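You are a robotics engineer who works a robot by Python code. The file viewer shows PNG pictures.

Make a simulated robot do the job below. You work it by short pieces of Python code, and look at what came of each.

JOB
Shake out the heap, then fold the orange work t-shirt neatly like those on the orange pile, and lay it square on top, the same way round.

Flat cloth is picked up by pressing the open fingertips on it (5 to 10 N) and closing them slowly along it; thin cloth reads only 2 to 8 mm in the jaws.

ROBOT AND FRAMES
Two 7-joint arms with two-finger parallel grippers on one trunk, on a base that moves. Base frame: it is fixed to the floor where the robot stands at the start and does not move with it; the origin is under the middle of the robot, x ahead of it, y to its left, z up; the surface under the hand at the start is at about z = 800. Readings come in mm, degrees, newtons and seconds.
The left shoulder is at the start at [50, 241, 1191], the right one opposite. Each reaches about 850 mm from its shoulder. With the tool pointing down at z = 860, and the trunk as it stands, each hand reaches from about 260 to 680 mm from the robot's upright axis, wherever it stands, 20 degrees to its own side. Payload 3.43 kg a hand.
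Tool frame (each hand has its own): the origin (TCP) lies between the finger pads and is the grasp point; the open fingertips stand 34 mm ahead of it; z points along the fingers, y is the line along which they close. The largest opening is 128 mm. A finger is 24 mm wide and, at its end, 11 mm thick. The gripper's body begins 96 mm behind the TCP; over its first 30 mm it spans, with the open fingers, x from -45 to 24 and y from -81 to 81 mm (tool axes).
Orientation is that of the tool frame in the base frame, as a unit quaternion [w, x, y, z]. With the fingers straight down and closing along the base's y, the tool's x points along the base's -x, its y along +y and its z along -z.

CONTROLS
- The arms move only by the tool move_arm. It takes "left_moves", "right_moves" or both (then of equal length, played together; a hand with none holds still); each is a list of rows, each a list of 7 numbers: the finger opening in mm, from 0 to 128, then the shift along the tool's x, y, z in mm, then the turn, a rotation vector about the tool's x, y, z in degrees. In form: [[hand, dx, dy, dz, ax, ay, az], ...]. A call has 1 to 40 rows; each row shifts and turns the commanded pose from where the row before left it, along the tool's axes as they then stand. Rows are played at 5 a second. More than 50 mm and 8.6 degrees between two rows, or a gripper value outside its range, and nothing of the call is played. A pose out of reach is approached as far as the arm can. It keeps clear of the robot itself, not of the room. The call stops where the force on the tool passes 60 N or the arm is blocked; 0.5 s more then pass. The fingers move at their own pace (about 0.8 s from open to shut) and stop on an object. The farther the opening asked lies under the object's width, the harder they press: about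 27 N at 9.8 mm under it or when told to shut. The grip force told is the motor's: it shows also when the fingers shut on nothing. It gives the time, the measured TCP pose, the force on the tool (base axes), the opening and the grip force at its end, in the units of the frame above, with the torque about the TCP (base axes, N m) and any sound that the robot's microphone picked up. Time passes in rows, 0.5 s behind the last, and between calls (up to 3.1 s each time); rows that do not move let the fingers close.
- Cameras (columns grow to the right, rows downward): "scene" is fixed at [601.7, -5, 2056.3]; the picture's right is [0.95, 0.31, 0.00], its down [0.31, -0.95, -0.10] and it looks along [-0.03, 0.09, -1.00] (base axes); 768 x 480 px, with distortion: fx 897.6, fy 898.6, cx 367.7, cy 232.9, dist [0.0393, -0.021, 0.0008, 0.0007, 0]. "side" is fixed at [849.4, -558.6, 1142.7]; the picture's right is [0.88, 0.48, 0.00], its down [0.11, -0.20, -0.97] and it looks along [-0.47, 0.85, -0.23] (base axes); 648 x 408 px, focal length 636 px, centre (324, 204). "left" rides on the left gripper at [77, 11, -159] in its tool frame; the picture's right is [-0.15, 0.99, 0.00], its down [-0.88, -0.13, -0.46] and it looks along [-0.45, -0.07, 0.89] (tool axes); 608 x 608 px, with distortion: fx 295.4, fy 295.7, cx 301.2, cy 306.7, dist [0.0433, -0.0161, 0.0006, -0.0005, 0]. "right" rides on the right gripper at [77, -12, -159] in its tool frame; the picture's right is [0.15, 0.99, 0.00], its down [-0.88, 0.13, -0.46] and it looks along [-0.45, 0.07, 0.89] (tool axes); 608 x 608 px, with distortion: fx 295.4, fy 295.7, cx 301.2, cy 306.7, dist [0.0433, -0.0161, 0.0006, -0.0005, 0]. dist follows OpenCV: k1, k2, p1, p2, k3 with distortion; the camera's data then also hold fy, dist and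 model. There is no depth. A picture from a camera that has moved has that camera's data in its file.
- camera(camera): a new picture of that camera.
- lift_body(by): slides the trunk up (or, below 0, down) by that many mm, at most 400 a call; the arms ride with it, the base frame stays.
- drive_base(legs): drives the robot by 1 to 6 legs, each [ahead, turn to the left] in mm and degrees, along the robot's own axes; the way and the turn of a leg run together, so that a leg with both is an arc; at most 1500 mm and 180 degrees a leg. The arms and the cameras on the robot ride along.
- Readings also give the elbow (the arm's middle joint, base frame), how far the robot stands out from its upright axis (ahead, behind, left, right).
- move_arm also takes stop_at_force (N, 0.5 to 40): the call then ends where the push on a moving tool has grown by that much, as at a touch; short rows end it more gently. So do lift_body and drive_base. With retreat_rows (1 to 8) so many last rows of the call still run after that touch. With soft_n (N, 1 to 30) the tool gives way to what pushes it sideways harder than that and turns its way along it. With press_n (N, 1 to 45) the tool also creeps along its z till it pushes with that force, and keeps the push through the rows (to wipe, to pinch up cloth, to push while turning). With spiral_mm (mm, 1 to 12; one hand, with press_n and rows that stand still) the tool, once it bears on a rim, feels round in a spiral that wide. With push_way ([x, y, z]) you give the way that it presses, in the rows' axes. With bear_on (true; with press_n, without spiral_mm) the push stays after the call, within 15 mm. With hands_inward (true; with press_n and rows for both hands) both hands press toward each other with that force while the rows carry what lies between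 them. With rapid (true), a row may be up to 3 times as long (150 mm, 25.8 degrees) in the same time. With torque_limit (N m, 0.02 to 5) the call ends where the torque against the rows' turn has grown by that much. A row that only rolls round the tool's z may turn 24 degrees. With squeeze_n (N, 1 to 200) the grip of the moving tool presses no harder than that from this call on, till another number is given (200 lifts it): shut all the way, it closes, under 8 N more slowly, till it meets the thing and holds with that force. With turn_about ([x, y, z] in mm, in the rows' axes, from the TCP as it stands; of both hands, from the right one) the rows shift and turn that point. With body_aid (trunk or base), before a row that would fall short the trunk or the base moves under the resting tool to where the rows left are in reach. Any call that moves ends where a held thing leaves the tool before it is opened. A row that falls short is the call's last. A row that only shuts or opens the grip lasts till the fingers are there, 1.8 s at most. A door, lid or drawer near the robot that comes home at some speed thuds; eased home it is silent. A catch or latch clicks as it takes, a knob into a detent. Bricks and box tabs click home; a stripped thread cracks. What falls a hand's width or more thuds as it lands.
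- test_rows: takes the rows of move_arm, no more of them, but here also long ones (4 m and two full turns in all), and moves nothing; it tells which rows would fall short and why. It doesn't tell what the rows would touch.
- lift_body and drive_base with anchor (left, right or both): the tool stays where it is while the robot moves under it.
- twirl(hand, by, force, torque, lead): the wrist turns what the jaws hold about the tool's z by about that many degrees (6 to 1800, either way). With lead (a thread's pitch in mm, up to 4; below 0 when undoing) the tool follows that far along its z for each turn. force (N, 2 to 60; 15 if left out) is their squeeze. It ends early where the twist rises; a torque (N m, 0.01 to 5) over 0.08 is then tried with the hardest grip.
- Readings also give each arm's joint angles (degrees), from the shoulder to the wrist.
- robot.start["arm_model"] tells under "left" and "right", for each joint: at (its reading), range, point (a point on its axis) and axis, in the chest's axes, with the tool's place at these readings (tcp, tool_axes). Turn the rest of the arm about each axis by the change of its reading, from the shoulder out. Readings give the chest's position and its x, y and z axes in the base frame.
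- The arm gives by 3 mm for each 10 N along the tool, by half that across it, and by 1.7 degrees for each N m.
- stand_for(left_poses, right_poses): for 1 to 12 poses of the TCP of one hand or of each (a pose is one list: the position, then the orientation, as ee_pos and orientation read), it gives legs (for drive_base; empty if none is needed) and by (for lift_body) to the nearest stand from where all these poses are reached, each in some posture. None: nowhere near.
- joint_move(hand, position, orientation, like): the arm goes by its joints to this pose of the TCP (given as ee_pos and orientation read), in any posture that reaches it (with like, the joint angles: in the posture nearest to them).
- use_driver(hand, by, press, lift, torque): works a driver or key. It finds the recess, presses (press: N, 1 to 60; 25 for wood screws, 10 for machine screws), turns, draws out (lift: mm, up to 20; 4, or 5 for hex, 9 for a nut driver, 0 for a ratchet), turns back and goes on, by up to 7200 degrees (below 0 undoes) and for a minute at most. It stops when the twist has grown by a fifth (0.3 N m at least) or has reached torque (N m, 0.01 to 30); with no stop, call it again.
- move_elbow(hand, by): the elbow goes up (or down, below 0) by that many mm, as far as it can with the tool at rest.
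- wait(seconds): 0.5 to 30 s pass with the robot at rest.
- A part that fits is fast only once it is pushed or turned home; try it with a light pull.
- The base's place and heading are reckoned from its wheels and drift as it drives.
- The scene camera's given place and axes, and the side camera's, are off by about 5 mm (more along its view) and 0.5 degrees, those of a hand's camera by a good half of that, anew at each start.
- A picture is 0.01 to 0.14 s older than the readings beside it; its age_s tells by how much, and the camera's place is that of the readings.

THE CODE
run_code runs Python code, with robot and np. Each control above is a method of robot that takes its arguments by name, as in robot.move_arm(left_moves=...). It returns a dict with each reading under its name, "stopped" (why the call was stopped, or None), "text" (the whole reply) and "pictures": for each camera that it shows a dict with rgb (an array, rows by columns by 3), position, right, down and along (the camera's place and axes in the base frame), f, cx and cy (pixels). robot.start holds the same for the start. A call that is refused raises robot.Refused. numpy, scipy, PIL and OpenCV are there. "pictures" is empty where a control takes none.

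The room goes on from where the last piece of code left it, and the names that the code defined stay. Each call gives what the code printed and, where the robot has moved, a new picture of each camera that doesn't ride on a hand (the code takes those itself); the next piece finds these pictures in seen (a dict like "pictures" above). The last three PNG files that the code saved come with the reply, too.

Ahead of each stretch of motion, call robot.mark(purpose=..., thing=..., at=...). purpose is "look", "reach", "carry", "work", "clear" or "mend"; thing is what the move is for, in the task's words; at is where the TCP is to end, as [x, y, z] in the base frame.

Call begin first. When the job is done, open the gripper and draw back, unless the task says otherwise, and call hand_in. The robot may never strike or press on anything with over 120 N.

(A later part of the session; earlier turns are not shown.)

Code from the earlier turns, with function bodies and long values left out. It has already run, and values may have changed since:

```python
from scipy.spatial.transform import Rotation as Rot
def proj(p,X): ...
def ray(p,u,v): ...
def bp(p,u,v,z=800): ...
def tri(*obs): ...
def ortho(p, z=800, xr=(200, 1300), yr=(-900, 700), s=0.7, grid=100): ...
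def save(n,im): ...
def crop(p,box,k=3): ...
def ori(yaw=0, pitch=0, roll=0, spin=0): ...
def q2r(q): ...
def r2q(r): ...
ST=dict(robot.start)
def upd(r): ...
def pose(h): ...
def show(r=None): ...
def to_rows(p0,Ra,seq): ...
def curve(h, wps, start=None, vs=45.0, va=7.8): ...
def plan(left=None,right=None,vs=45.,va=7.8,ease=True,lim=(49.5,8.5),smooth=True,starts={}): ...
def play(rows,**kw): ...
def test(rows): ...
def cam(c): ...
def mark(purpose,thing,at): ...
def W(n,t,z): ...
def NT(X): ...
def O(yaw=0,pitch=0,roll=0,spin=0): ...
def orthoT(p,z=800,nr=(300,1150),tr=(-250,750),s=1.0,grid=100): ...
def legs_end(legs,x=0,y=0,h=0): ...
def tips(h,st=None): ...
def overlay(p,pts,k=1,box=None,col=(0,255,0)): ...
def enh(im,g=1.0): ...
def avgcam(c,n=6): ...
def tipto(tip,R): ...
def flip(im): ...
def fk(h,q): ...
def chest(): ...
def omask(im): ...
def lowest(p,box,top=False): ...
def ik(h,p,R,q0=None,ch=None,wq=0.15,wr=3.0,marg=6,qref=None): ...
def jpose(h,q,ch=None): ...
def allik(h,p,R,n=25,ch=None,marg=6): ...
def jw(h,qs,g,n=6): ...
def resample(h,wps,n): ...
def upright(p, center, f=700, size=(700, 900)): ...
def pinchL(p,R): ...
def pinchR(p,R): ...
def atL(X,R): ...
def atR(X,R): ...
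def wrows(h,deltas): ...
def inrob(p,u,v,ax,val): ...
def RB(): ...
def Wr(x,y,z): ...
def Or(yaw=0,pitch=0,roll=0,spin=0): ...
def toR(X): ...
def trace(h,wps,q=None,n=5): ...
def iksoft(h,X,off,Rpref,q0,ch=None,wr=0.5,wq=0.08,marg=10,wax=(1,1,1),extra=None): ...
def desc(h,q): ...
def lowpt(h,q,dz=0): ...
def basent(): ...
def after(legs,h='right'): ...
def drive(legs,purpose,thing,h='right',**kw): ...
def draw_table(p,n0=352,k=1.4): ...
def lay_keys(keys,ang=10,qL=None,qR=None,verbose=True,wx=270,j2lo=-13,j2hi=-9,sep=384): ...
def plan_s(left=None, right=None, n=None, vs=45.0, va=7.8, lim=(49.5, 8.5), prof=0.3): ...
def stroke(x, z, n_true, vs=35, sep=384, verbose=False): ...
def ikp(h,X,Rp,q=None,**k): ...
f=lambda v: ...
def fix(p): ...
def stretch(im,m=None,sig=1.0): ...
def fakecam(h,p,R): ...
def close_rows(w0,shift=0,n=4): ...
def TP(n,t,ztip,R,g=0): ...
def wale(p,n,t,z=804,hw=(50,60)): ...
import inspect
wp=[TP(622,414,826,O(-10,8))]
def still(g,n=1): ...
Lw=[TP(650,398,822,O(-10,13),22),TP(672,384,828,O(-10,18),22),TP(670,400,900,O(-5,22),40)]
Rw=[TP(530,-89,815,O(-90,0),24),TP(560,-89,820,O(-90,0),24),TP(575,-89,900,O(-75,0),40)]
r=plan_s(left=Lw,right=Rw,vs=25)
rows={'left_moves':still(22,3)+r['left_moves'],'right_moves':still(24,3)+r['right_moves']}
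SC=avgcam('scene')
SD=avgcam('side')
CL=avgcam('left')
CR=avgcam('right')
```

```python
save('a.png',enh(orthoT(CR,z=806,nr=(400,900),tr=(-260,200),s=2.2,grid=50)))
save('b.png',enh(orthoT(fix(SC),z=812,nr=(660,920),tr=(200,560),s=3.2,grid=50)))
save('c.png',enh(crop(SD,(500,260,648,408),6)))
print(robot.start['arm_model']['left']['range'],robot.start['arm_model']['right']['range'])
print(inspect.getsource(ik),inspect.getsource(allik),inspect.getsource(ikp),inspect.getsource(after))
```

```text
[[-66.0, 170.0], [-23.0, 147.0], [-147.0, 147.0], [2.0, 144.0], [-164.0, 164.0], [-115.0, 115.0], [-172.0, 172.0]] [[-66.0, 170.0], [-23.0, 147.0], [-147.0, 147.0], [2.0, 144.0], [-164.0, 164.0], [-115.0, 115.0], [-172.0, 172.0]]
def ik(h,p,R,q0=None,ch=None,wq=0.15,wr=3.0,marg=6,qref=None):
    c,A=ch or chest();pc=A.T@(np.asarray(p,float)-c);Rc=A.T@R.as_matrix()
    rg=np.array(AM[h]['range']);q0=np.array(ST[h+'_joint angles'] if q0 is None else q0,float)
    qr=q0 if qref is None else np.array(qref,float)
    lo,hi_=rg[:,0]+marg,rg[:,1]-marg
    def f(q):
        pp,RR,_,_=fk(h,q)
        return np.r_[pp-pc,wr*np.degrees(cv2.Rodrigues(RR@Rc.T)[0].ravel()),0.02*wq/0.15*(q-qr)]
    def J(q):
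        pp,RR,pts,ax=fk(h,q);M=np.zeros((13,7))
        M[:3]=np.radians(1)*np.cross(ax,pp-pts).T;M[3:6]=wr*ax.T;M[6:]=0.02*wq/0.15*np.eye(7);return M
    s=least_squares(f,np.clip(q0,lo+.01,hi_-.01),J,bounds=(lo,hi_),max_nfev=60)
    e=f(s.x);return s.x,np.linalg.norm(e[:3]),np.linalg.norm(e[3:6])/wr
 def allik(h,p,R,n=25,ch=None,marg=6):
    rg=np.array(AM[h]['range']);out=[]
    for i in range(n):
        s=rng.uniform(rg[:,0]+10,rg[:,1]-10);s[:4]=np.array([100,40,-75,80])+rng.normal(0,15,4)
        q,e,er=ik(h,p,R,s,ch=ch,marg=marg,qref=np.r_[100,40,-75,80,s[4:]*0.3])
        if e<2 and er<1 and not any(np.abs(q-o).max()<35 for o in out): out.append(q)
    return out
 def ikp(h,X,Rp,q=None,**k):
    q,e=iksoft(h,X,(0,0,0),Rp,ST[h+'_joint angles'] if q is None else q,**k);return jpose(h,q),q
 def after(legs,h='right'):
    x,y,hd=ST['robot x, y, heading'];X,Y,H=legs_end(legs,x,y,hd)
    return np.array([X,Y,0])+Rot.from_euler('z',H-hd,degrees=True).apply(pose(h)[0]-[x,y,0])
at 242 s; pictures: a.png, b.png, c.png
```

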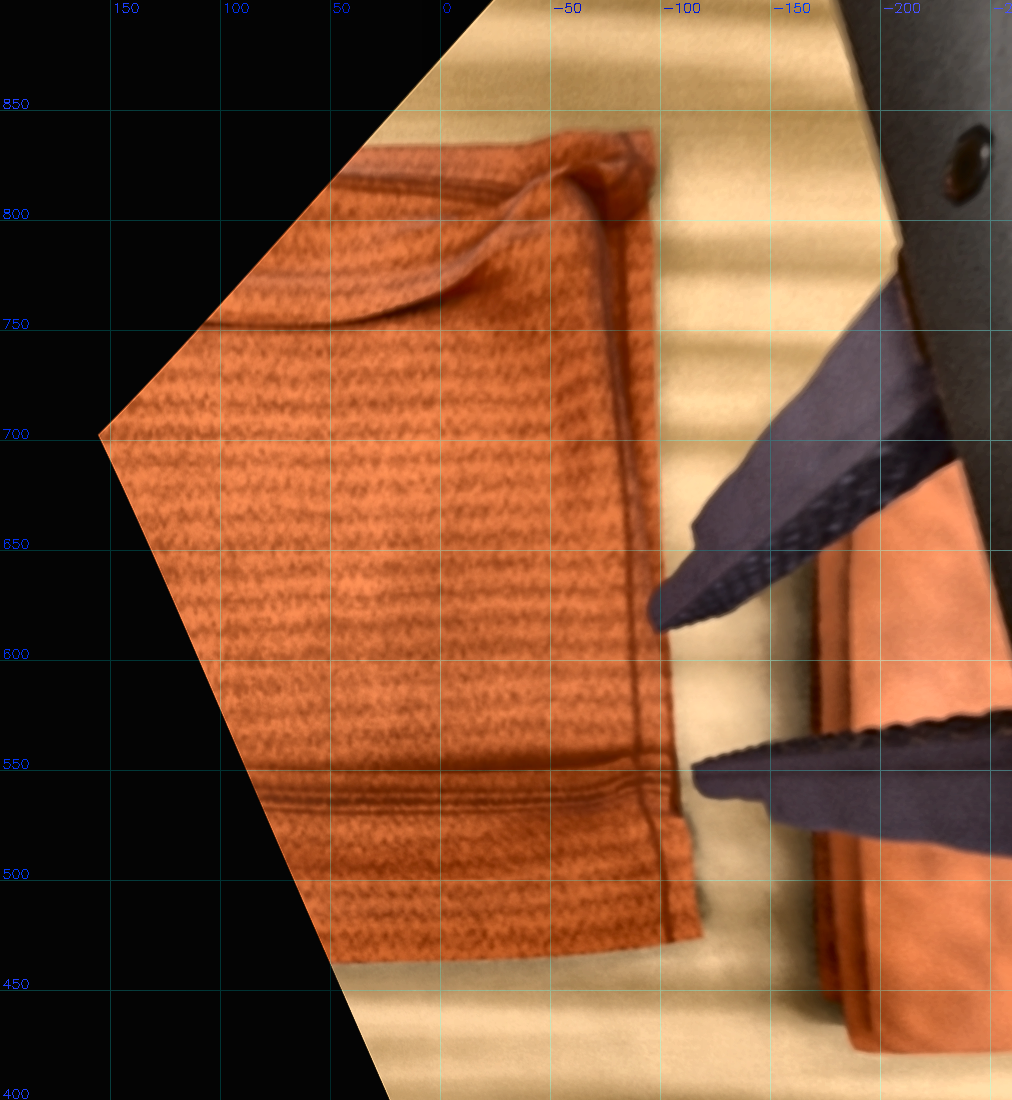

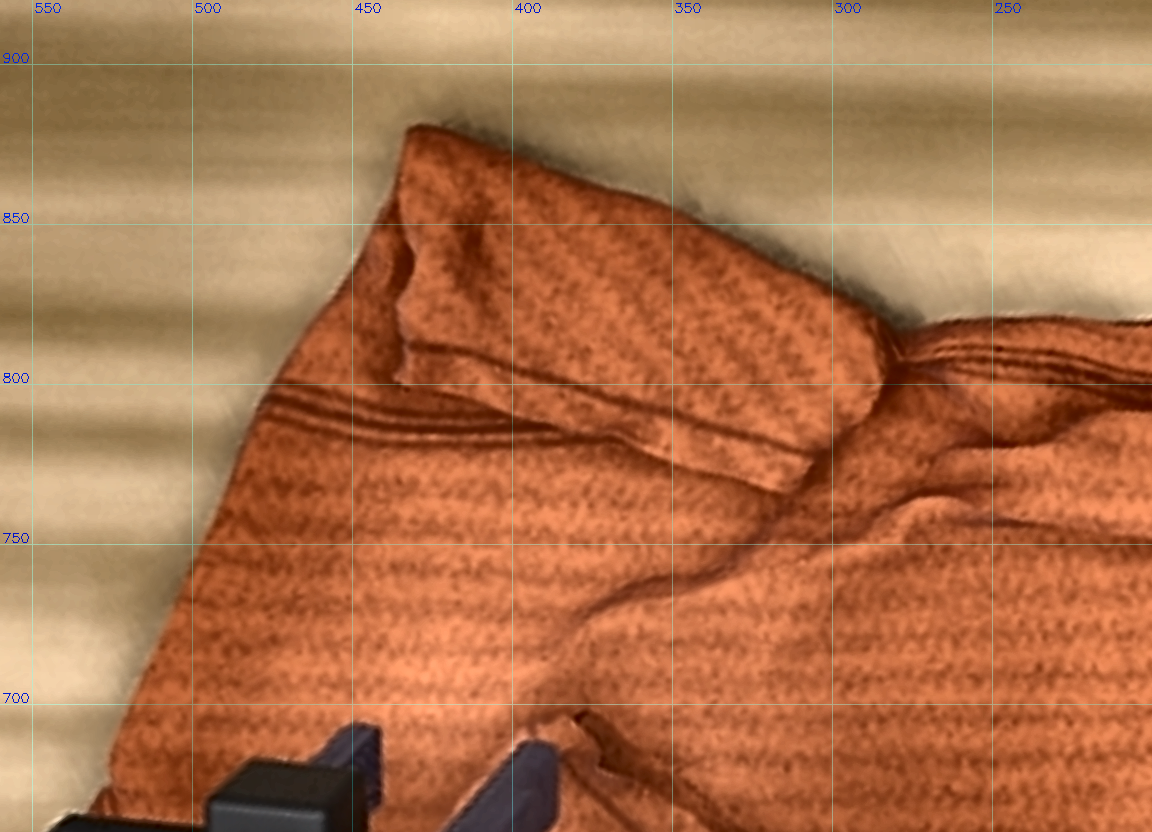

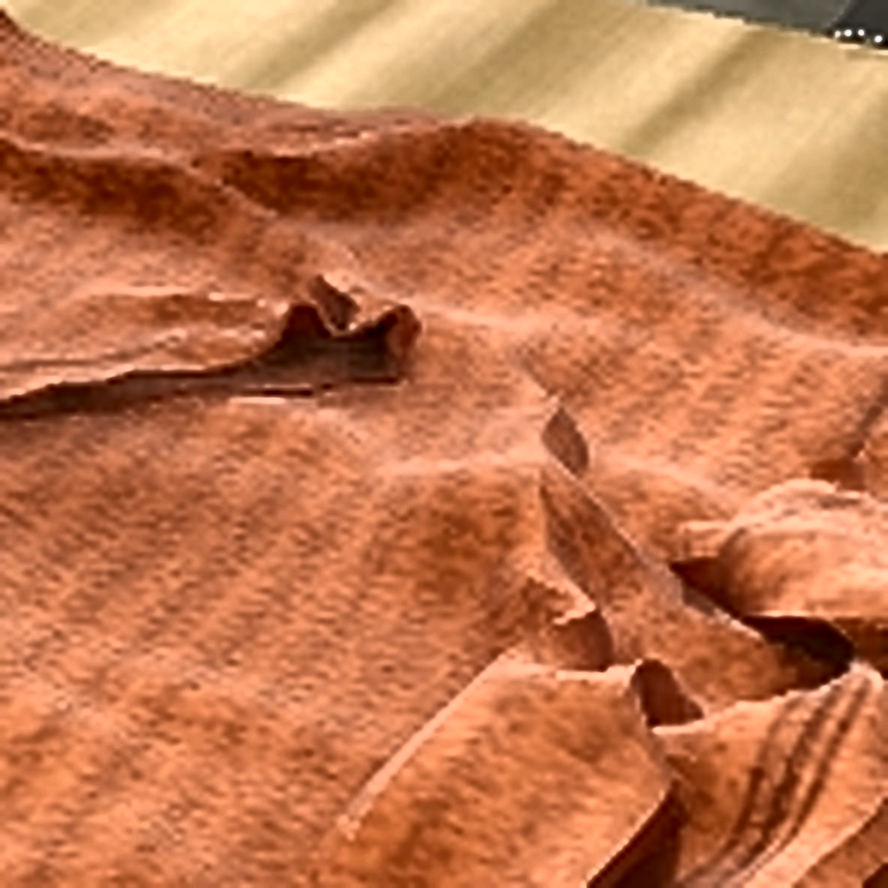

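```python
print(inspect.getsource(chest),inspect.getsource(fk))
def chest_at(n,t,h,dz=0):
    c,A=chest();b=basent();o=W(b[0],b[1],0);Rz=Rot.from_euler('z',h-b[2],degrees=True)
    return W(n,t,0)+Rz.apply(c-o)+[0,0,dz],Rz.as_matrix()@A
def chk(h,seq,ch,q=None,marg=8):
    q=ST[h+'_joint angles'] if q is None else q
    for (p,R,*_) in seq:
        q,e,er=ik(h,p,R,q,ch=ch,marg=marg);print('  ',h,NT(p).round(),'e %.0f %.0f'%(e,er),q.round())
    return q
for nb in (150,180):
    print('far fold nb',nb);ch=chest_at(nb,217,0.4)
    chk('left',[TP(815,420,805,O(0,0)),TP(815,420,805,O(0,10)),TP(700,420,960,O(0,10)),TP(530,415,825,O(0,0))],ch)
    chk('right',[TP(825,-80,803,O(0,10)),TP(825,-80,803,O(0,20)),TP(740,-90,900,O(0,45)),TP(650,-90,820,O(0,65))],ch)
    chk('right',[TP(820,-80,803,O(-90,0))],ch)
for nb in (60,110,150,180):
    print('half fold nb',nb);ch=chest_at(nb,217,0.4)
    for y in (0,90):
        print(' yaw',y)
        chk('left',[TP(715,500,803,O(-y,0)),TP(715,220,1100,O(-y,0)),TP(715,-90,830,O(-y,0))],ch)
        chk('right',[TP(490,-90,830,O(y,0)),TP(490,220,1100,O(y,0)),TP(490,510,803,O(y,0))],ch)
```

```text
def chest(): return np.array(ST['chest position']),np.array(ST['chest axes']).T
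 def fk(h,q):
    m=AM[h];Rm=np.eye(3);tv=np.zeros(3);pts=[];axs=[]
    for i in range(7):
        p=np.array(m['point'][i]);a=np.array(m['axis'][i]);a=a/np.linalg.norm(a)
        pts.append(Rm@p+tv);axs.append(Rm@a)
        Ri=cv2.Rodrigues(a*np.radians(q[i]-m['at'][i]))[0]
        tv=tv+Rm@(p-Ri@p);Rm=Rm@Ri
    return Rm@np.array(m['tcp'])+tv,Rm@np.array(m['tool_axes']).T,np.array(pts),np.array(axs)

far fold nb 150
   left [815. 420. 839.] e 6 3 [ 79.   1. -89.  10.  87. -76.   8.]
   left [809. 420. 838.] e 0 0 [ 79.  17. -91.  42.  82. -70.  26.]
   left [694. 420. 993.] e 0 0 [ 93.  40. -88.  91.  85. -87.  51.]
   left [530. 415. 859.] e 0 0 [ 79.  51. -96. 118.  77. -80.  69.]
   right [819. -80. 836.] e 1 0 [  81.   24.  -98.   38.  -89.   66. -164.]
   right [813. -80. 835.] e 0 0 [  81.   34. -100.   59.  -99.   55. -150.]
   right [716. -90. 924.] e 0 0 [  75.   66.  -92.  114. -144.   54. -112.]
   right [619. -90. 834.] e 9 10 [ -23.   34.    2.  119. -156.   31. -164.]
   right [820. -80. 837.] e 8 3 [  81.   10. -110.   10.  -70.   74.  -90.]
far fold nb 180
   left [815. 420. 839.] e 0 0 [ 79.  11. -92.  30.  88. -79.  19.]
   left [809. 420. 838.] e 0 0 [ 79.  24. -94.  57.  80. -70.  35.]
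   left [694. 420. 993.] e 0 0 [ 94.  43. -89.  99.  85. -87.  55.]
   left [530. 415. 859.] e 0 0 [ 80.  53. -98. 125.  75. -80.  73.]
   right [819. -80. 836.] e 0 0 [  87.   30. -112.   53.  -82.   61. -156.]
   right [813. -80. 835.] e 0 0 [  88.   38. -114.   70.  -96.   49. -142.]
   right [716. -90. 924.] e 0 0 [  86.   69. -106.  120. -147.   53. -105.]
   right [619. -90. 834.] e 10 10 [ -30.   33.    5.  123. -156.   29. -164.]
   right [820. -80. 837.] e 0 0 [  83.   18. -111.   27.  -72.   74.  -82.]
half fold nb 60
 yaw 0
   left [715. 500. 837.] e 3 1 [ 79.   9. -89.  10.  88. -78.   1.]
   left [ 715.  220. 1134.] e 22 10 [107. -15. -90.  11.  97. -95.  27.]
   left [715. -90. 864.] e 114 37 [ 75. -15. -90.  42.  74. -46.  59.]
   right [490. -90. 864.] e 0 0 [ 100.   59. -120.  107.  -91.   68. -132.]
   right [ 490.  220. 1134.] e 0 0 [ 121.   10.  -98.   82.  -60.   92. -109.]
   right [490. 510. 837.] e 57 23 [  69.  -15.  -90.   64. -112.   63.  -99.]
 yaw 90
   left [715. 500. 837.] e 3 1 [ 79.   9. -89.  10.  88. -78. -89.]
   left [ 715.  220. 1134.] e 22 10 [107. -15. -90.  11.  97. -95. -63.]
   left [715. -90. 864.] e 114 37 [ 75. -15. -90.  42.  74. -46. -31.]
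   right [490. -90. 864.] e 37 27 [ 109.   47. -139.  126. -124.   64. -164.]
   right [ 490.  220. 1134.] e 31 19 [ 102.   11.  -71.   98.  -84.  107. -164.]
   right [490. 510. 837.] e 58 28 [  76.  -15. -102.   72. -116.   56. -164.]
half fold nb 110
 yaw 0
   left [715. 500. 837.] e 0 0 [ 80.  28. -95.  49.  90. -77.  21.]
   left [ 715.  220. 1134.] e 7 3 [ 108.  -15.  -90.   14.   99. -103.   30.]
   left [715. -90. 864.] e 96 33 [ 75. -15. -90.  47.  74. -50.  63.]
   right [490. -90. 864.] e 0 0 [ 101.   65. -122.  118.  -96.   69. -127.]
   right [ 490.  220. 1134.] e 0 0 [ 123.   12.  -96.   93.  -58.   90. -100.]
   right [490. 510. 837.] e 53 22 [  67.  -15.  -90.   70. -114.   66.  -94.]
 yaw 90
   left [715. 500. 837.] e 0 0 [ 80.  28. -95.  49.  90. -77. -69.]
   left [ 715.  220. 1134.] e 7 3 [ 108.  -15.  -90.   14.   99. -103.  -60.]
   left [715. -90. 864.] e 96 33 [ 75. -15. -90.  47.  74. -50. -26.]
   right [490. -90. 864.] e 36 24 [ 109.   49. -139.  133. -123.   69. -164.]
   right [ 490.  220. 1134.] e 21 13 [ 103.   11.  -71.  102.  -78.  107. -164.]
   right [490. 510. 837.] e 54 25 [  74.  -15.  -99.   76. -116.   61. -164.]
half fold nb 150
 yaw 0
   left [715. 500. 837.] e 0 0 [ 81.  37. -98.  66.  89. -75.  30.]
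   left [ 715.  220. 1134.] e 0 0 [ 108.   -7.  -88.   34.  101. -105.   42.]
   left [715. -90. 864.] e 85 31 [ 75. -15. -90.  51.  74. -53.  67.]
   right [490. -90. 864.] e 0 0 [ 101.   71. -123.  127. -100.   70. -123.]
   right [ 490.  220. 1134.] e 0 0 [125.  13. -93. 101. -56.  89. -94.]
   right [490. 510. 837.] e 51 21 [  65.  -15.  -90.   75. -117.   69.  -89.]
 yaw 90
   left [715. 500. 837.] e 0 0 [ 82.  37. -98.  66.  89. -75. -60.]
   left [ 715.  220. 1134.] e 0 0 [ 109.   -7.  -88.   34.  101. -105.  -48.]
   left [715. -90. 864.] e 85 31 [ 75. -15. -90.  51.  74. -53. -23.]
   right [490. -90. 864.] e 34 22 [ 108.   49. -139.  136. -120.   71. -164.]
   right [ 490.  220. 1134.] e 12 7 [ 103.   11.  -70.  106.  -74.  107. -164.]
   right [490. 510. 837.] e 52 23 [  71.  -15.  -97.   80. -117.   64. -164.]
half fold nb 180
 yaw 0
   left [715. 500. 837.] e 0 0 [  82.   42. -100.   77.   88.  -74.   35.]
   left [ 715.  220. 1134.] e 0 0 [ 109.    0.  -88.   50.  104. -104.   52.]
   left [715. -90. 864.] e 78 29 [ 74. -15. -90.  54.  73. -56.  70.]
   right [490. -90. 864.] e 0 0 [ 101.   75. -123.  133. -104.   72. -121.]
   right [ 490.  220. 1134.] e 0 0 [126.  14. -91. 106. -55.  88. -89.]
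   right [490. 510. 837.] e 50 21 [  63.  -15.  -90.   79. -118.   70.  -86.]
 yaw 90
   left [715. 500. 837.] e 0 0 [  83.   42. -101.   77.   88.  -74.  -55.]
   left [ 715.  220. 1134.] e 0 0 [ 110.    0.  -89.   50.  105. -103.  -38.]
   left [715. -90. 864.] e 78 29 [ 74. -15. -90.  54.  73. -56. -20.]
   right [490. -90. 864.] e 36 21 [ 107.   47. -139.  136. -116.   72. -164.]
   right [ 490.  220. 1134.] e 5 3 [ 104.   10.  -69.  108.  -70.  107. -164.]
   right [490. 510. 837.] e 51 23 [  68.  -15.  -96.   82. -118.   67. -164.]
at 242 s; pictures: none, as the robot has not moved
```

```python
drive([[170,0]],'reach','orange work t-shirt: far cuff and far hem corner',h='left')
SC=avgcam('scene');SD=avgcam('side');CL=avgcam('left');CR=avgcam('right')
save('a.png',enh(crop(CL,(0,0,608,450),2)))
save('b.png',enh(crop(CR,(0,0,608,450),2)))
save('c.png',enh(orthoT(CL,z=810,nr=(450,920),tr=(200,600),s=2.2,grid=50)))
print(NT(pose('left')[0]),NT(pose('right')[0]))
```

```text
t 243.3 stopped None base [208.3, 179.5, -9.6] trunk [-363.0, 38.0]
  left [881.3, 251.8, 931.8] z [ 0.37 -0.1  -0.93] y [ 0.26  0.97 -0.  ] F [-0.6, -0.4, -0.7] w 40.0 gf 0.0 J [89.3, 29.9, -96.7, 72.1, 77.2, -65.7, 40.8] el [595.0, 497.0, 1186.0]
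  right [715.5, -216.2, 933.9] z [-0. -0. -1.] y [ 1.    0.09 -0.  ] F [2.3, 0.9, -0.8] w 39.5 gf 0.0 J [100.9, 39.4, -113.7, 70.4, -76.2, 77.4, -76.8] el [430.0, -289.0, 1231.0]
base n,t,h [174.4 212.6   0.3]
[825.02452825 399.28368085 931.8       ] [741.9853453 -90.2243723 933.9      ]
at 243 s; pictures: scene, side, a.png, b.png, c.png
```

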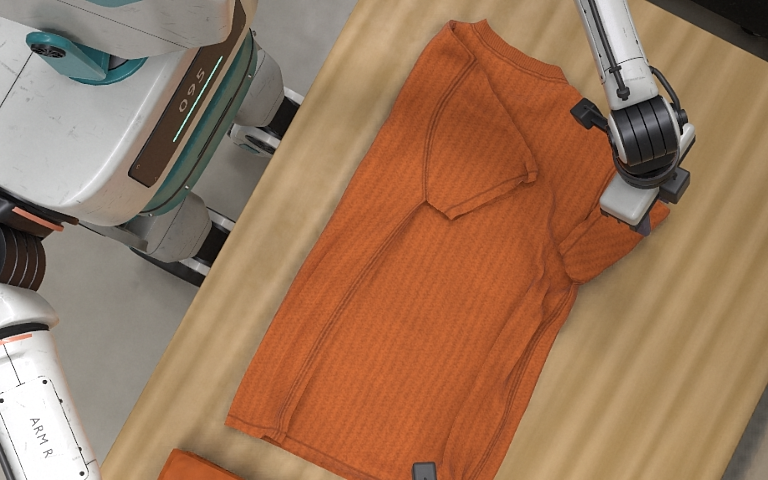

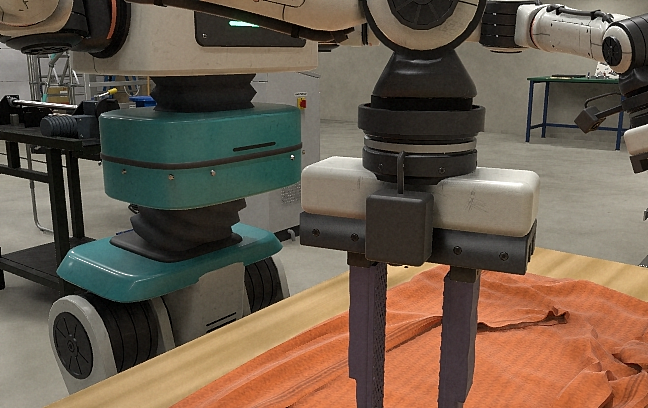

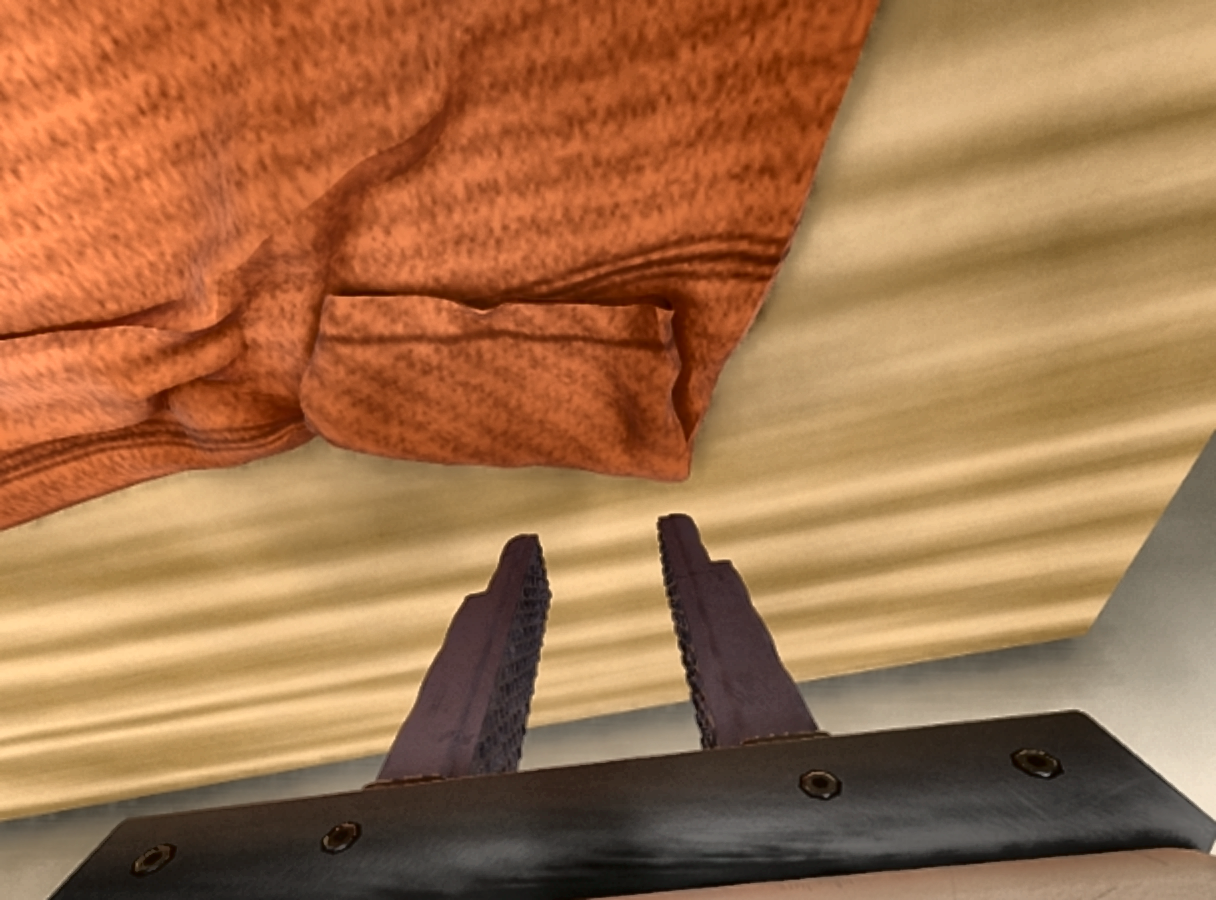

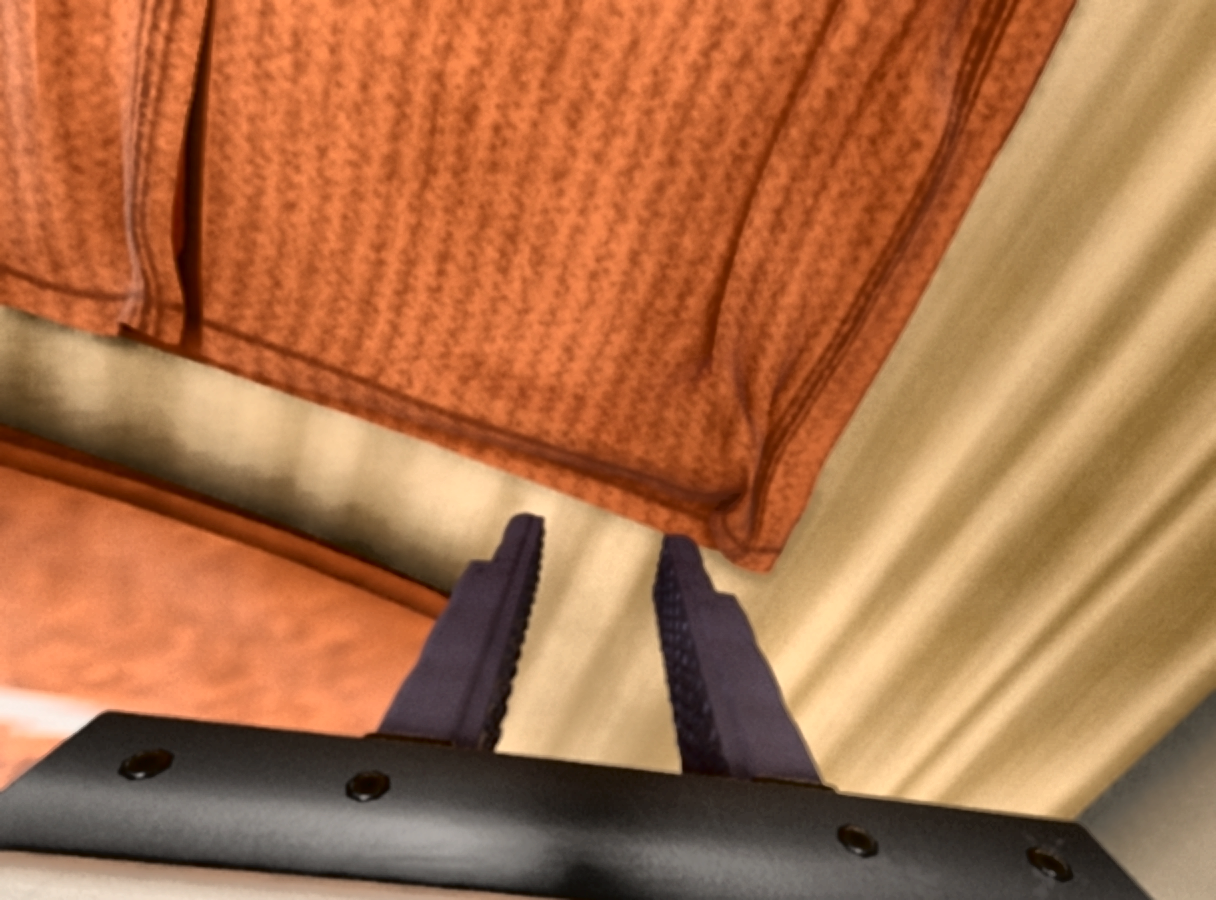

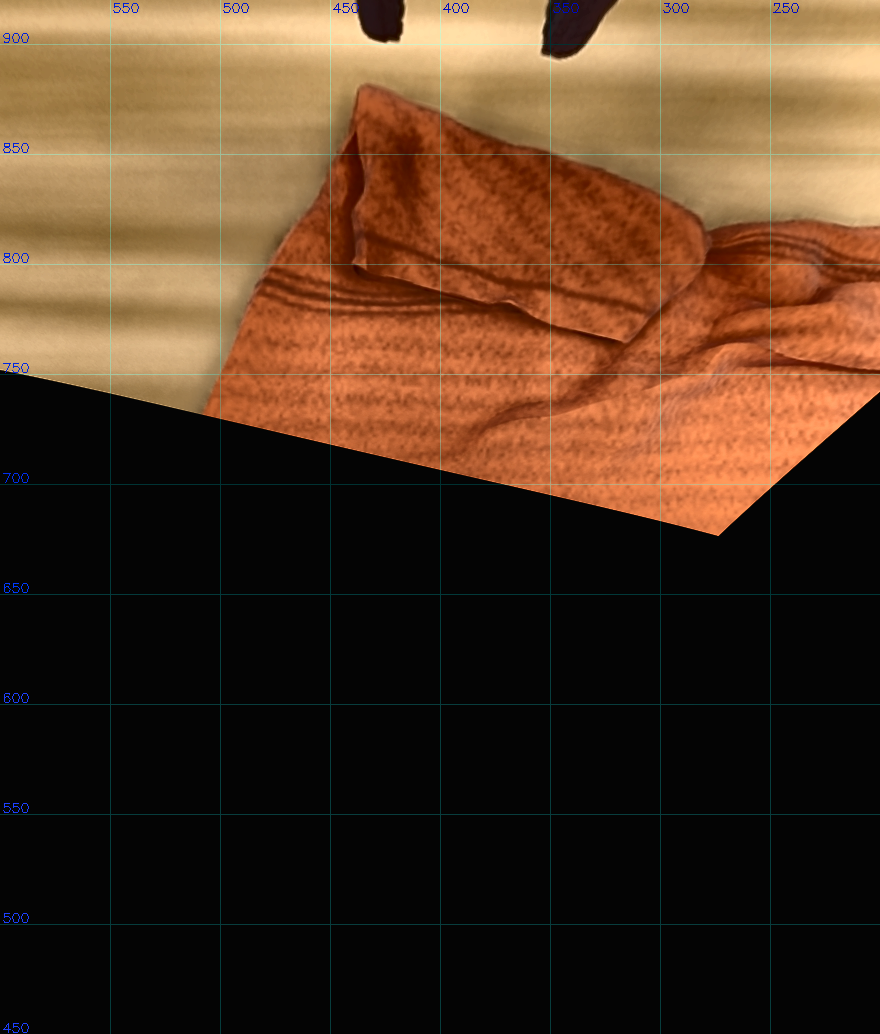

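```python
CL0=CL;CR0=CR
print([NT(bp(CR,u/2,v/2,806)).round() for u,v in((770,571),(728,553),(122,331))])
Lw=[TP(812,428,850,O(-8,8),46)]
Rw=[TP(790,-88,885,O(-38,6),50),TP(826,-86,845,O(0,12),50)]
rows=plan_s(left=Lw,right=Rw,vs=40);test(rows)
mark('reach','orange work t-shirt: far cuff and far hem corner',Lw[-1][0])
play(rows)
CL=avgcam('left');CR=avgcam('right')
save('a.png',enh(crop(CL,(100,100,508,400),3)))
save('b.png',enh(crop(CR,(100,100,508,400),3)))
save('c.png',enh(crop(CL0,(250,100,400,260),6)))
```

```text
[array([839., -96., 806.]), array([814., -96., 806.]), array([ 525., -110.,  806.])]
14 rows: every row is in reach
t 247.1 stopped None base [208.8, 179.4, -9.6] trunk [-363.0, 38.0]
  left [867.8, 283.2, 884.0] z [ 0.14 -0.04 -0.99] y [0.31 0.95 0.  ] F [-0.4, -1.1, -1.0] w 46.1 gf 0.2 J [84.7, 25.4, -95.1, 57.0, 86.4, -73.8, 24.3] el [600.0, 474.0, 1164.0]
  right [792.3, -225.8, 878.6] z [ 0.21 -0.04 -0.98] y [ 0.17  0.99 -0.  ] F [-1.6, -0.4, -0.5] w 50.5 gf 0.1 J [90.1, 33.1, -108.6, 57.4, -85.0, 63.5, -155.0] el [457.0, -263.9, 1186.0]
at 247 s; pictures: scene, side, a.png, b.png, c.png
```

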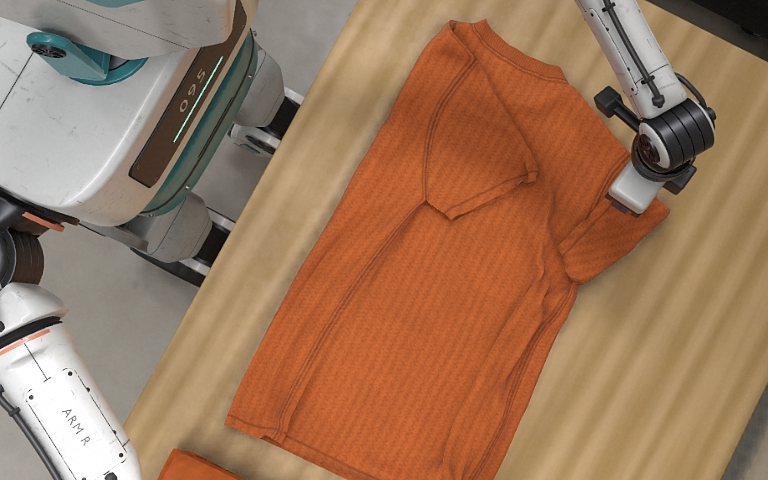

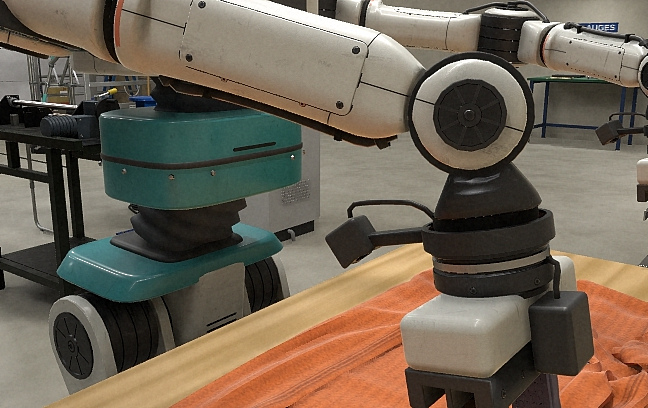

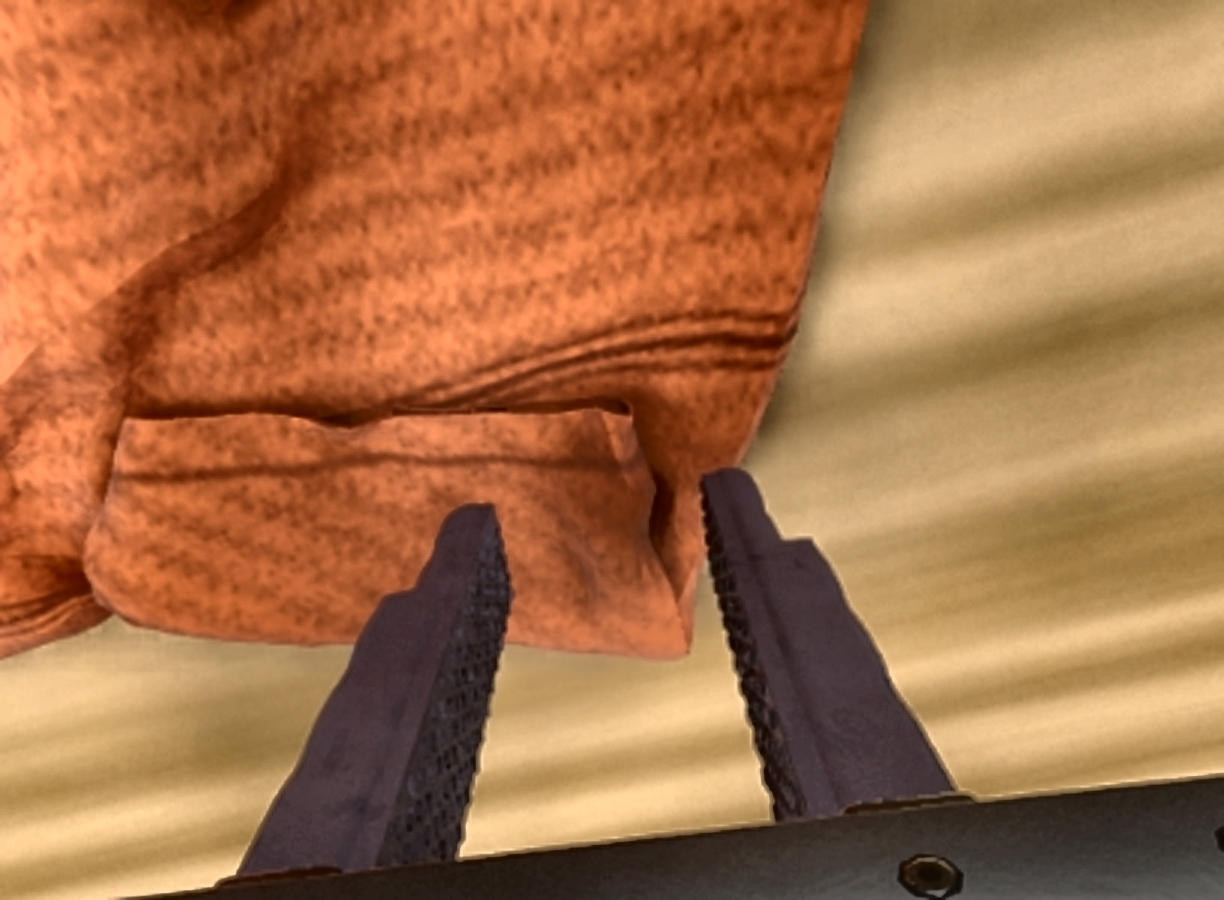

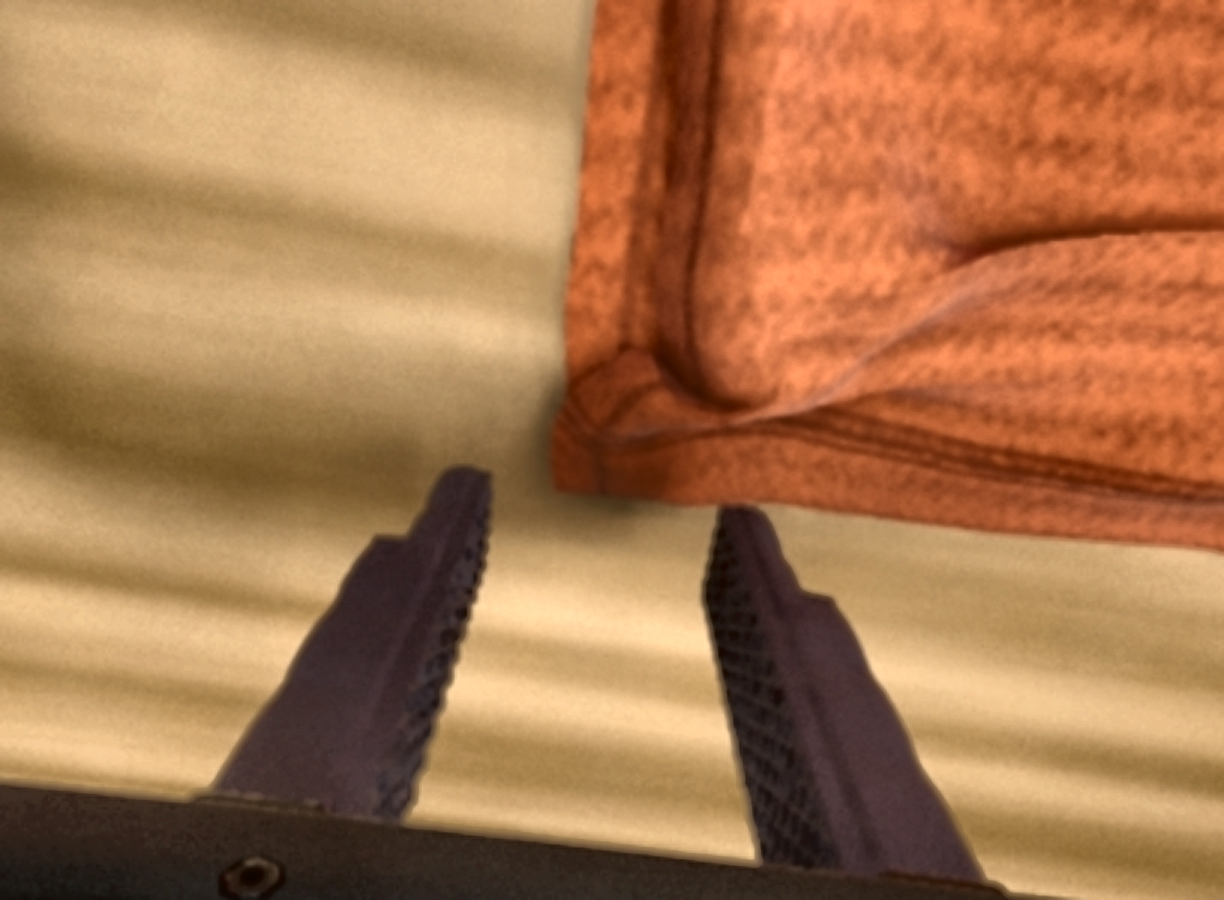

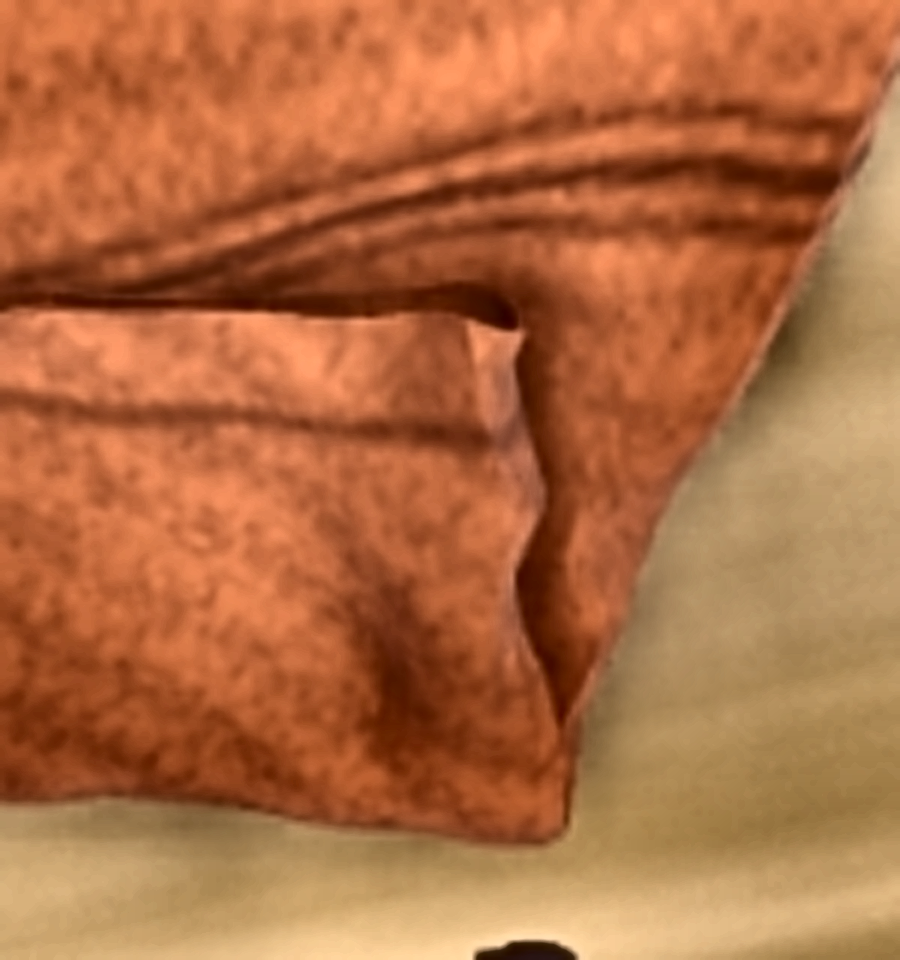

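```python
def A6(u,v): return (250+(u+.5)/6-.5,100+(v+.5)/6-.5)
def A3(u,v): return (100+(u+.5)/3-.5,100+(v+.5)/3-.5)
def A2(u,v): return ((u+.5)/2-.5,(v+.5)/2-.5)
for nm,a,b in (('cuffcorner',A6(523,330),A3(632,416)),('foldcorner',A6(565,838),A3(689,656)),('seam end',A6(835,185),A3(792,340)),('cuff low',A2(329,296),A3(124,419))):
    X,e=tri((CL0,*a),(CL,*b));print(nm,NT(X).round(1),np.round(e,1))
    print('    scene px',proj(fix(SC),X).round())
for nm,a,b in (('hemcorner',A2(770,571),A3(553,488)),('bump',A2(712,513),A3(632,349))):
    X,e=tri((CR0,*a),(CR,*b));print(nm,NT(X).round(1),np.round(e,1))
print(NT(CL0['position']).round(),NT(CL['position']).round())
# dense check: ortho views at several heights from the two left pictures
ims=[]
for z in (802,812,822,832):
    a=orthoT(CL0,z=z,nr=(770,890),tr=(390,500),s=3,grid=0);b=orthoT(CL,z=z,nr=(770,890),tr=(390,500),s=3,grid=0)
    ims.append(np.vstack([enh(a),enh(b)]))
save('a.png',np.hstack(ims))
```

```text
cuffcorner [797.2 439.7 817.1] [0.1 0.1]
    scene px [619. 177.]
foldcorner [875.2 436.1 818.1] [0.2 0.2]
    scene px [669. 205.]
seam end [802.  485.7 786.6] [0.5 0.5]
    scene px [631. 154.]
cuff low [761.8 319.8 818.8] [0.3 0.3]
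    scene px [558. 241.]
hemcorner [ 846.7 -100.9  788.7] [0.1 0.1]
bump [802.1 -84.5 786.5] [0.1 0.1]
[ 695.  423. 1050.] [ 710.  453. 1030.]
at 247 s; pictures: a.png
```

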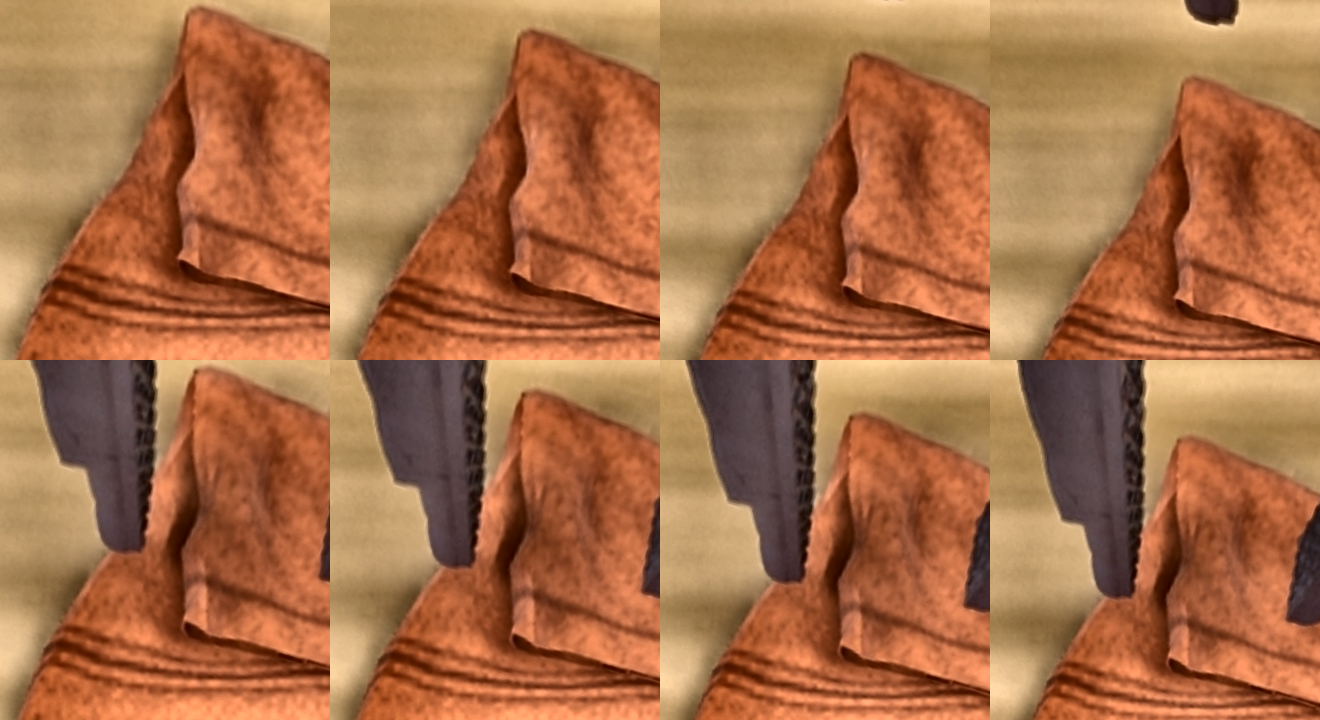

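```python
print(NT(bp(CR,*A3(553,488),805)).round())
Lw=[TP(812,428,812,O(-8,8),46)]
Rw=[TP(828,-86,809,O(0,12),50)]
rows=plan_s(left=Lw,right=Rw,vs=20)
mark('reach','orange work t-shirt: far cuff and far hem corner',Lw[-1][0])
play(rows)
CL=avgcam('left');CR=avgcam('right')
save('a.png',enh(crop(CL,(150,150,458,380),3.5)))
save('b.png',enh(crop(CR,(150,150,458,380),3.5)))
```

```text
[ 837. -101.  805.]
t 248.2 stopped None base [208.8, 179.4, -9.6] trunk [-363.0, 38.0]
  left [868.7, 284.3, 844.5] z [ 0.13 -0.04 -0.99] y [ 0.31  0.95 -0.  ] F [0.5, 1.3, 0.3] w 46.1 gf 0.0 J [80.5, 23.6, -94.9, 52.7, 85.4, -70.7, 22.2] el [599.0, 464.0, 1142.0]
  right [794.1, -224.7, 842.3] z [ 0.2  -0.04 -0.98] y [ 0.17  0.99 -0.  ] F [0.4, 0.9, 1.1] w 50.5 gf 0.1 J [85.9, 31.1, -108.6, 53.7, -85.5, 60.3, -156.1] el [462.0, -255.0, 1166.0]
at 248 s; pictures: scene, side, a.png, b.png
```

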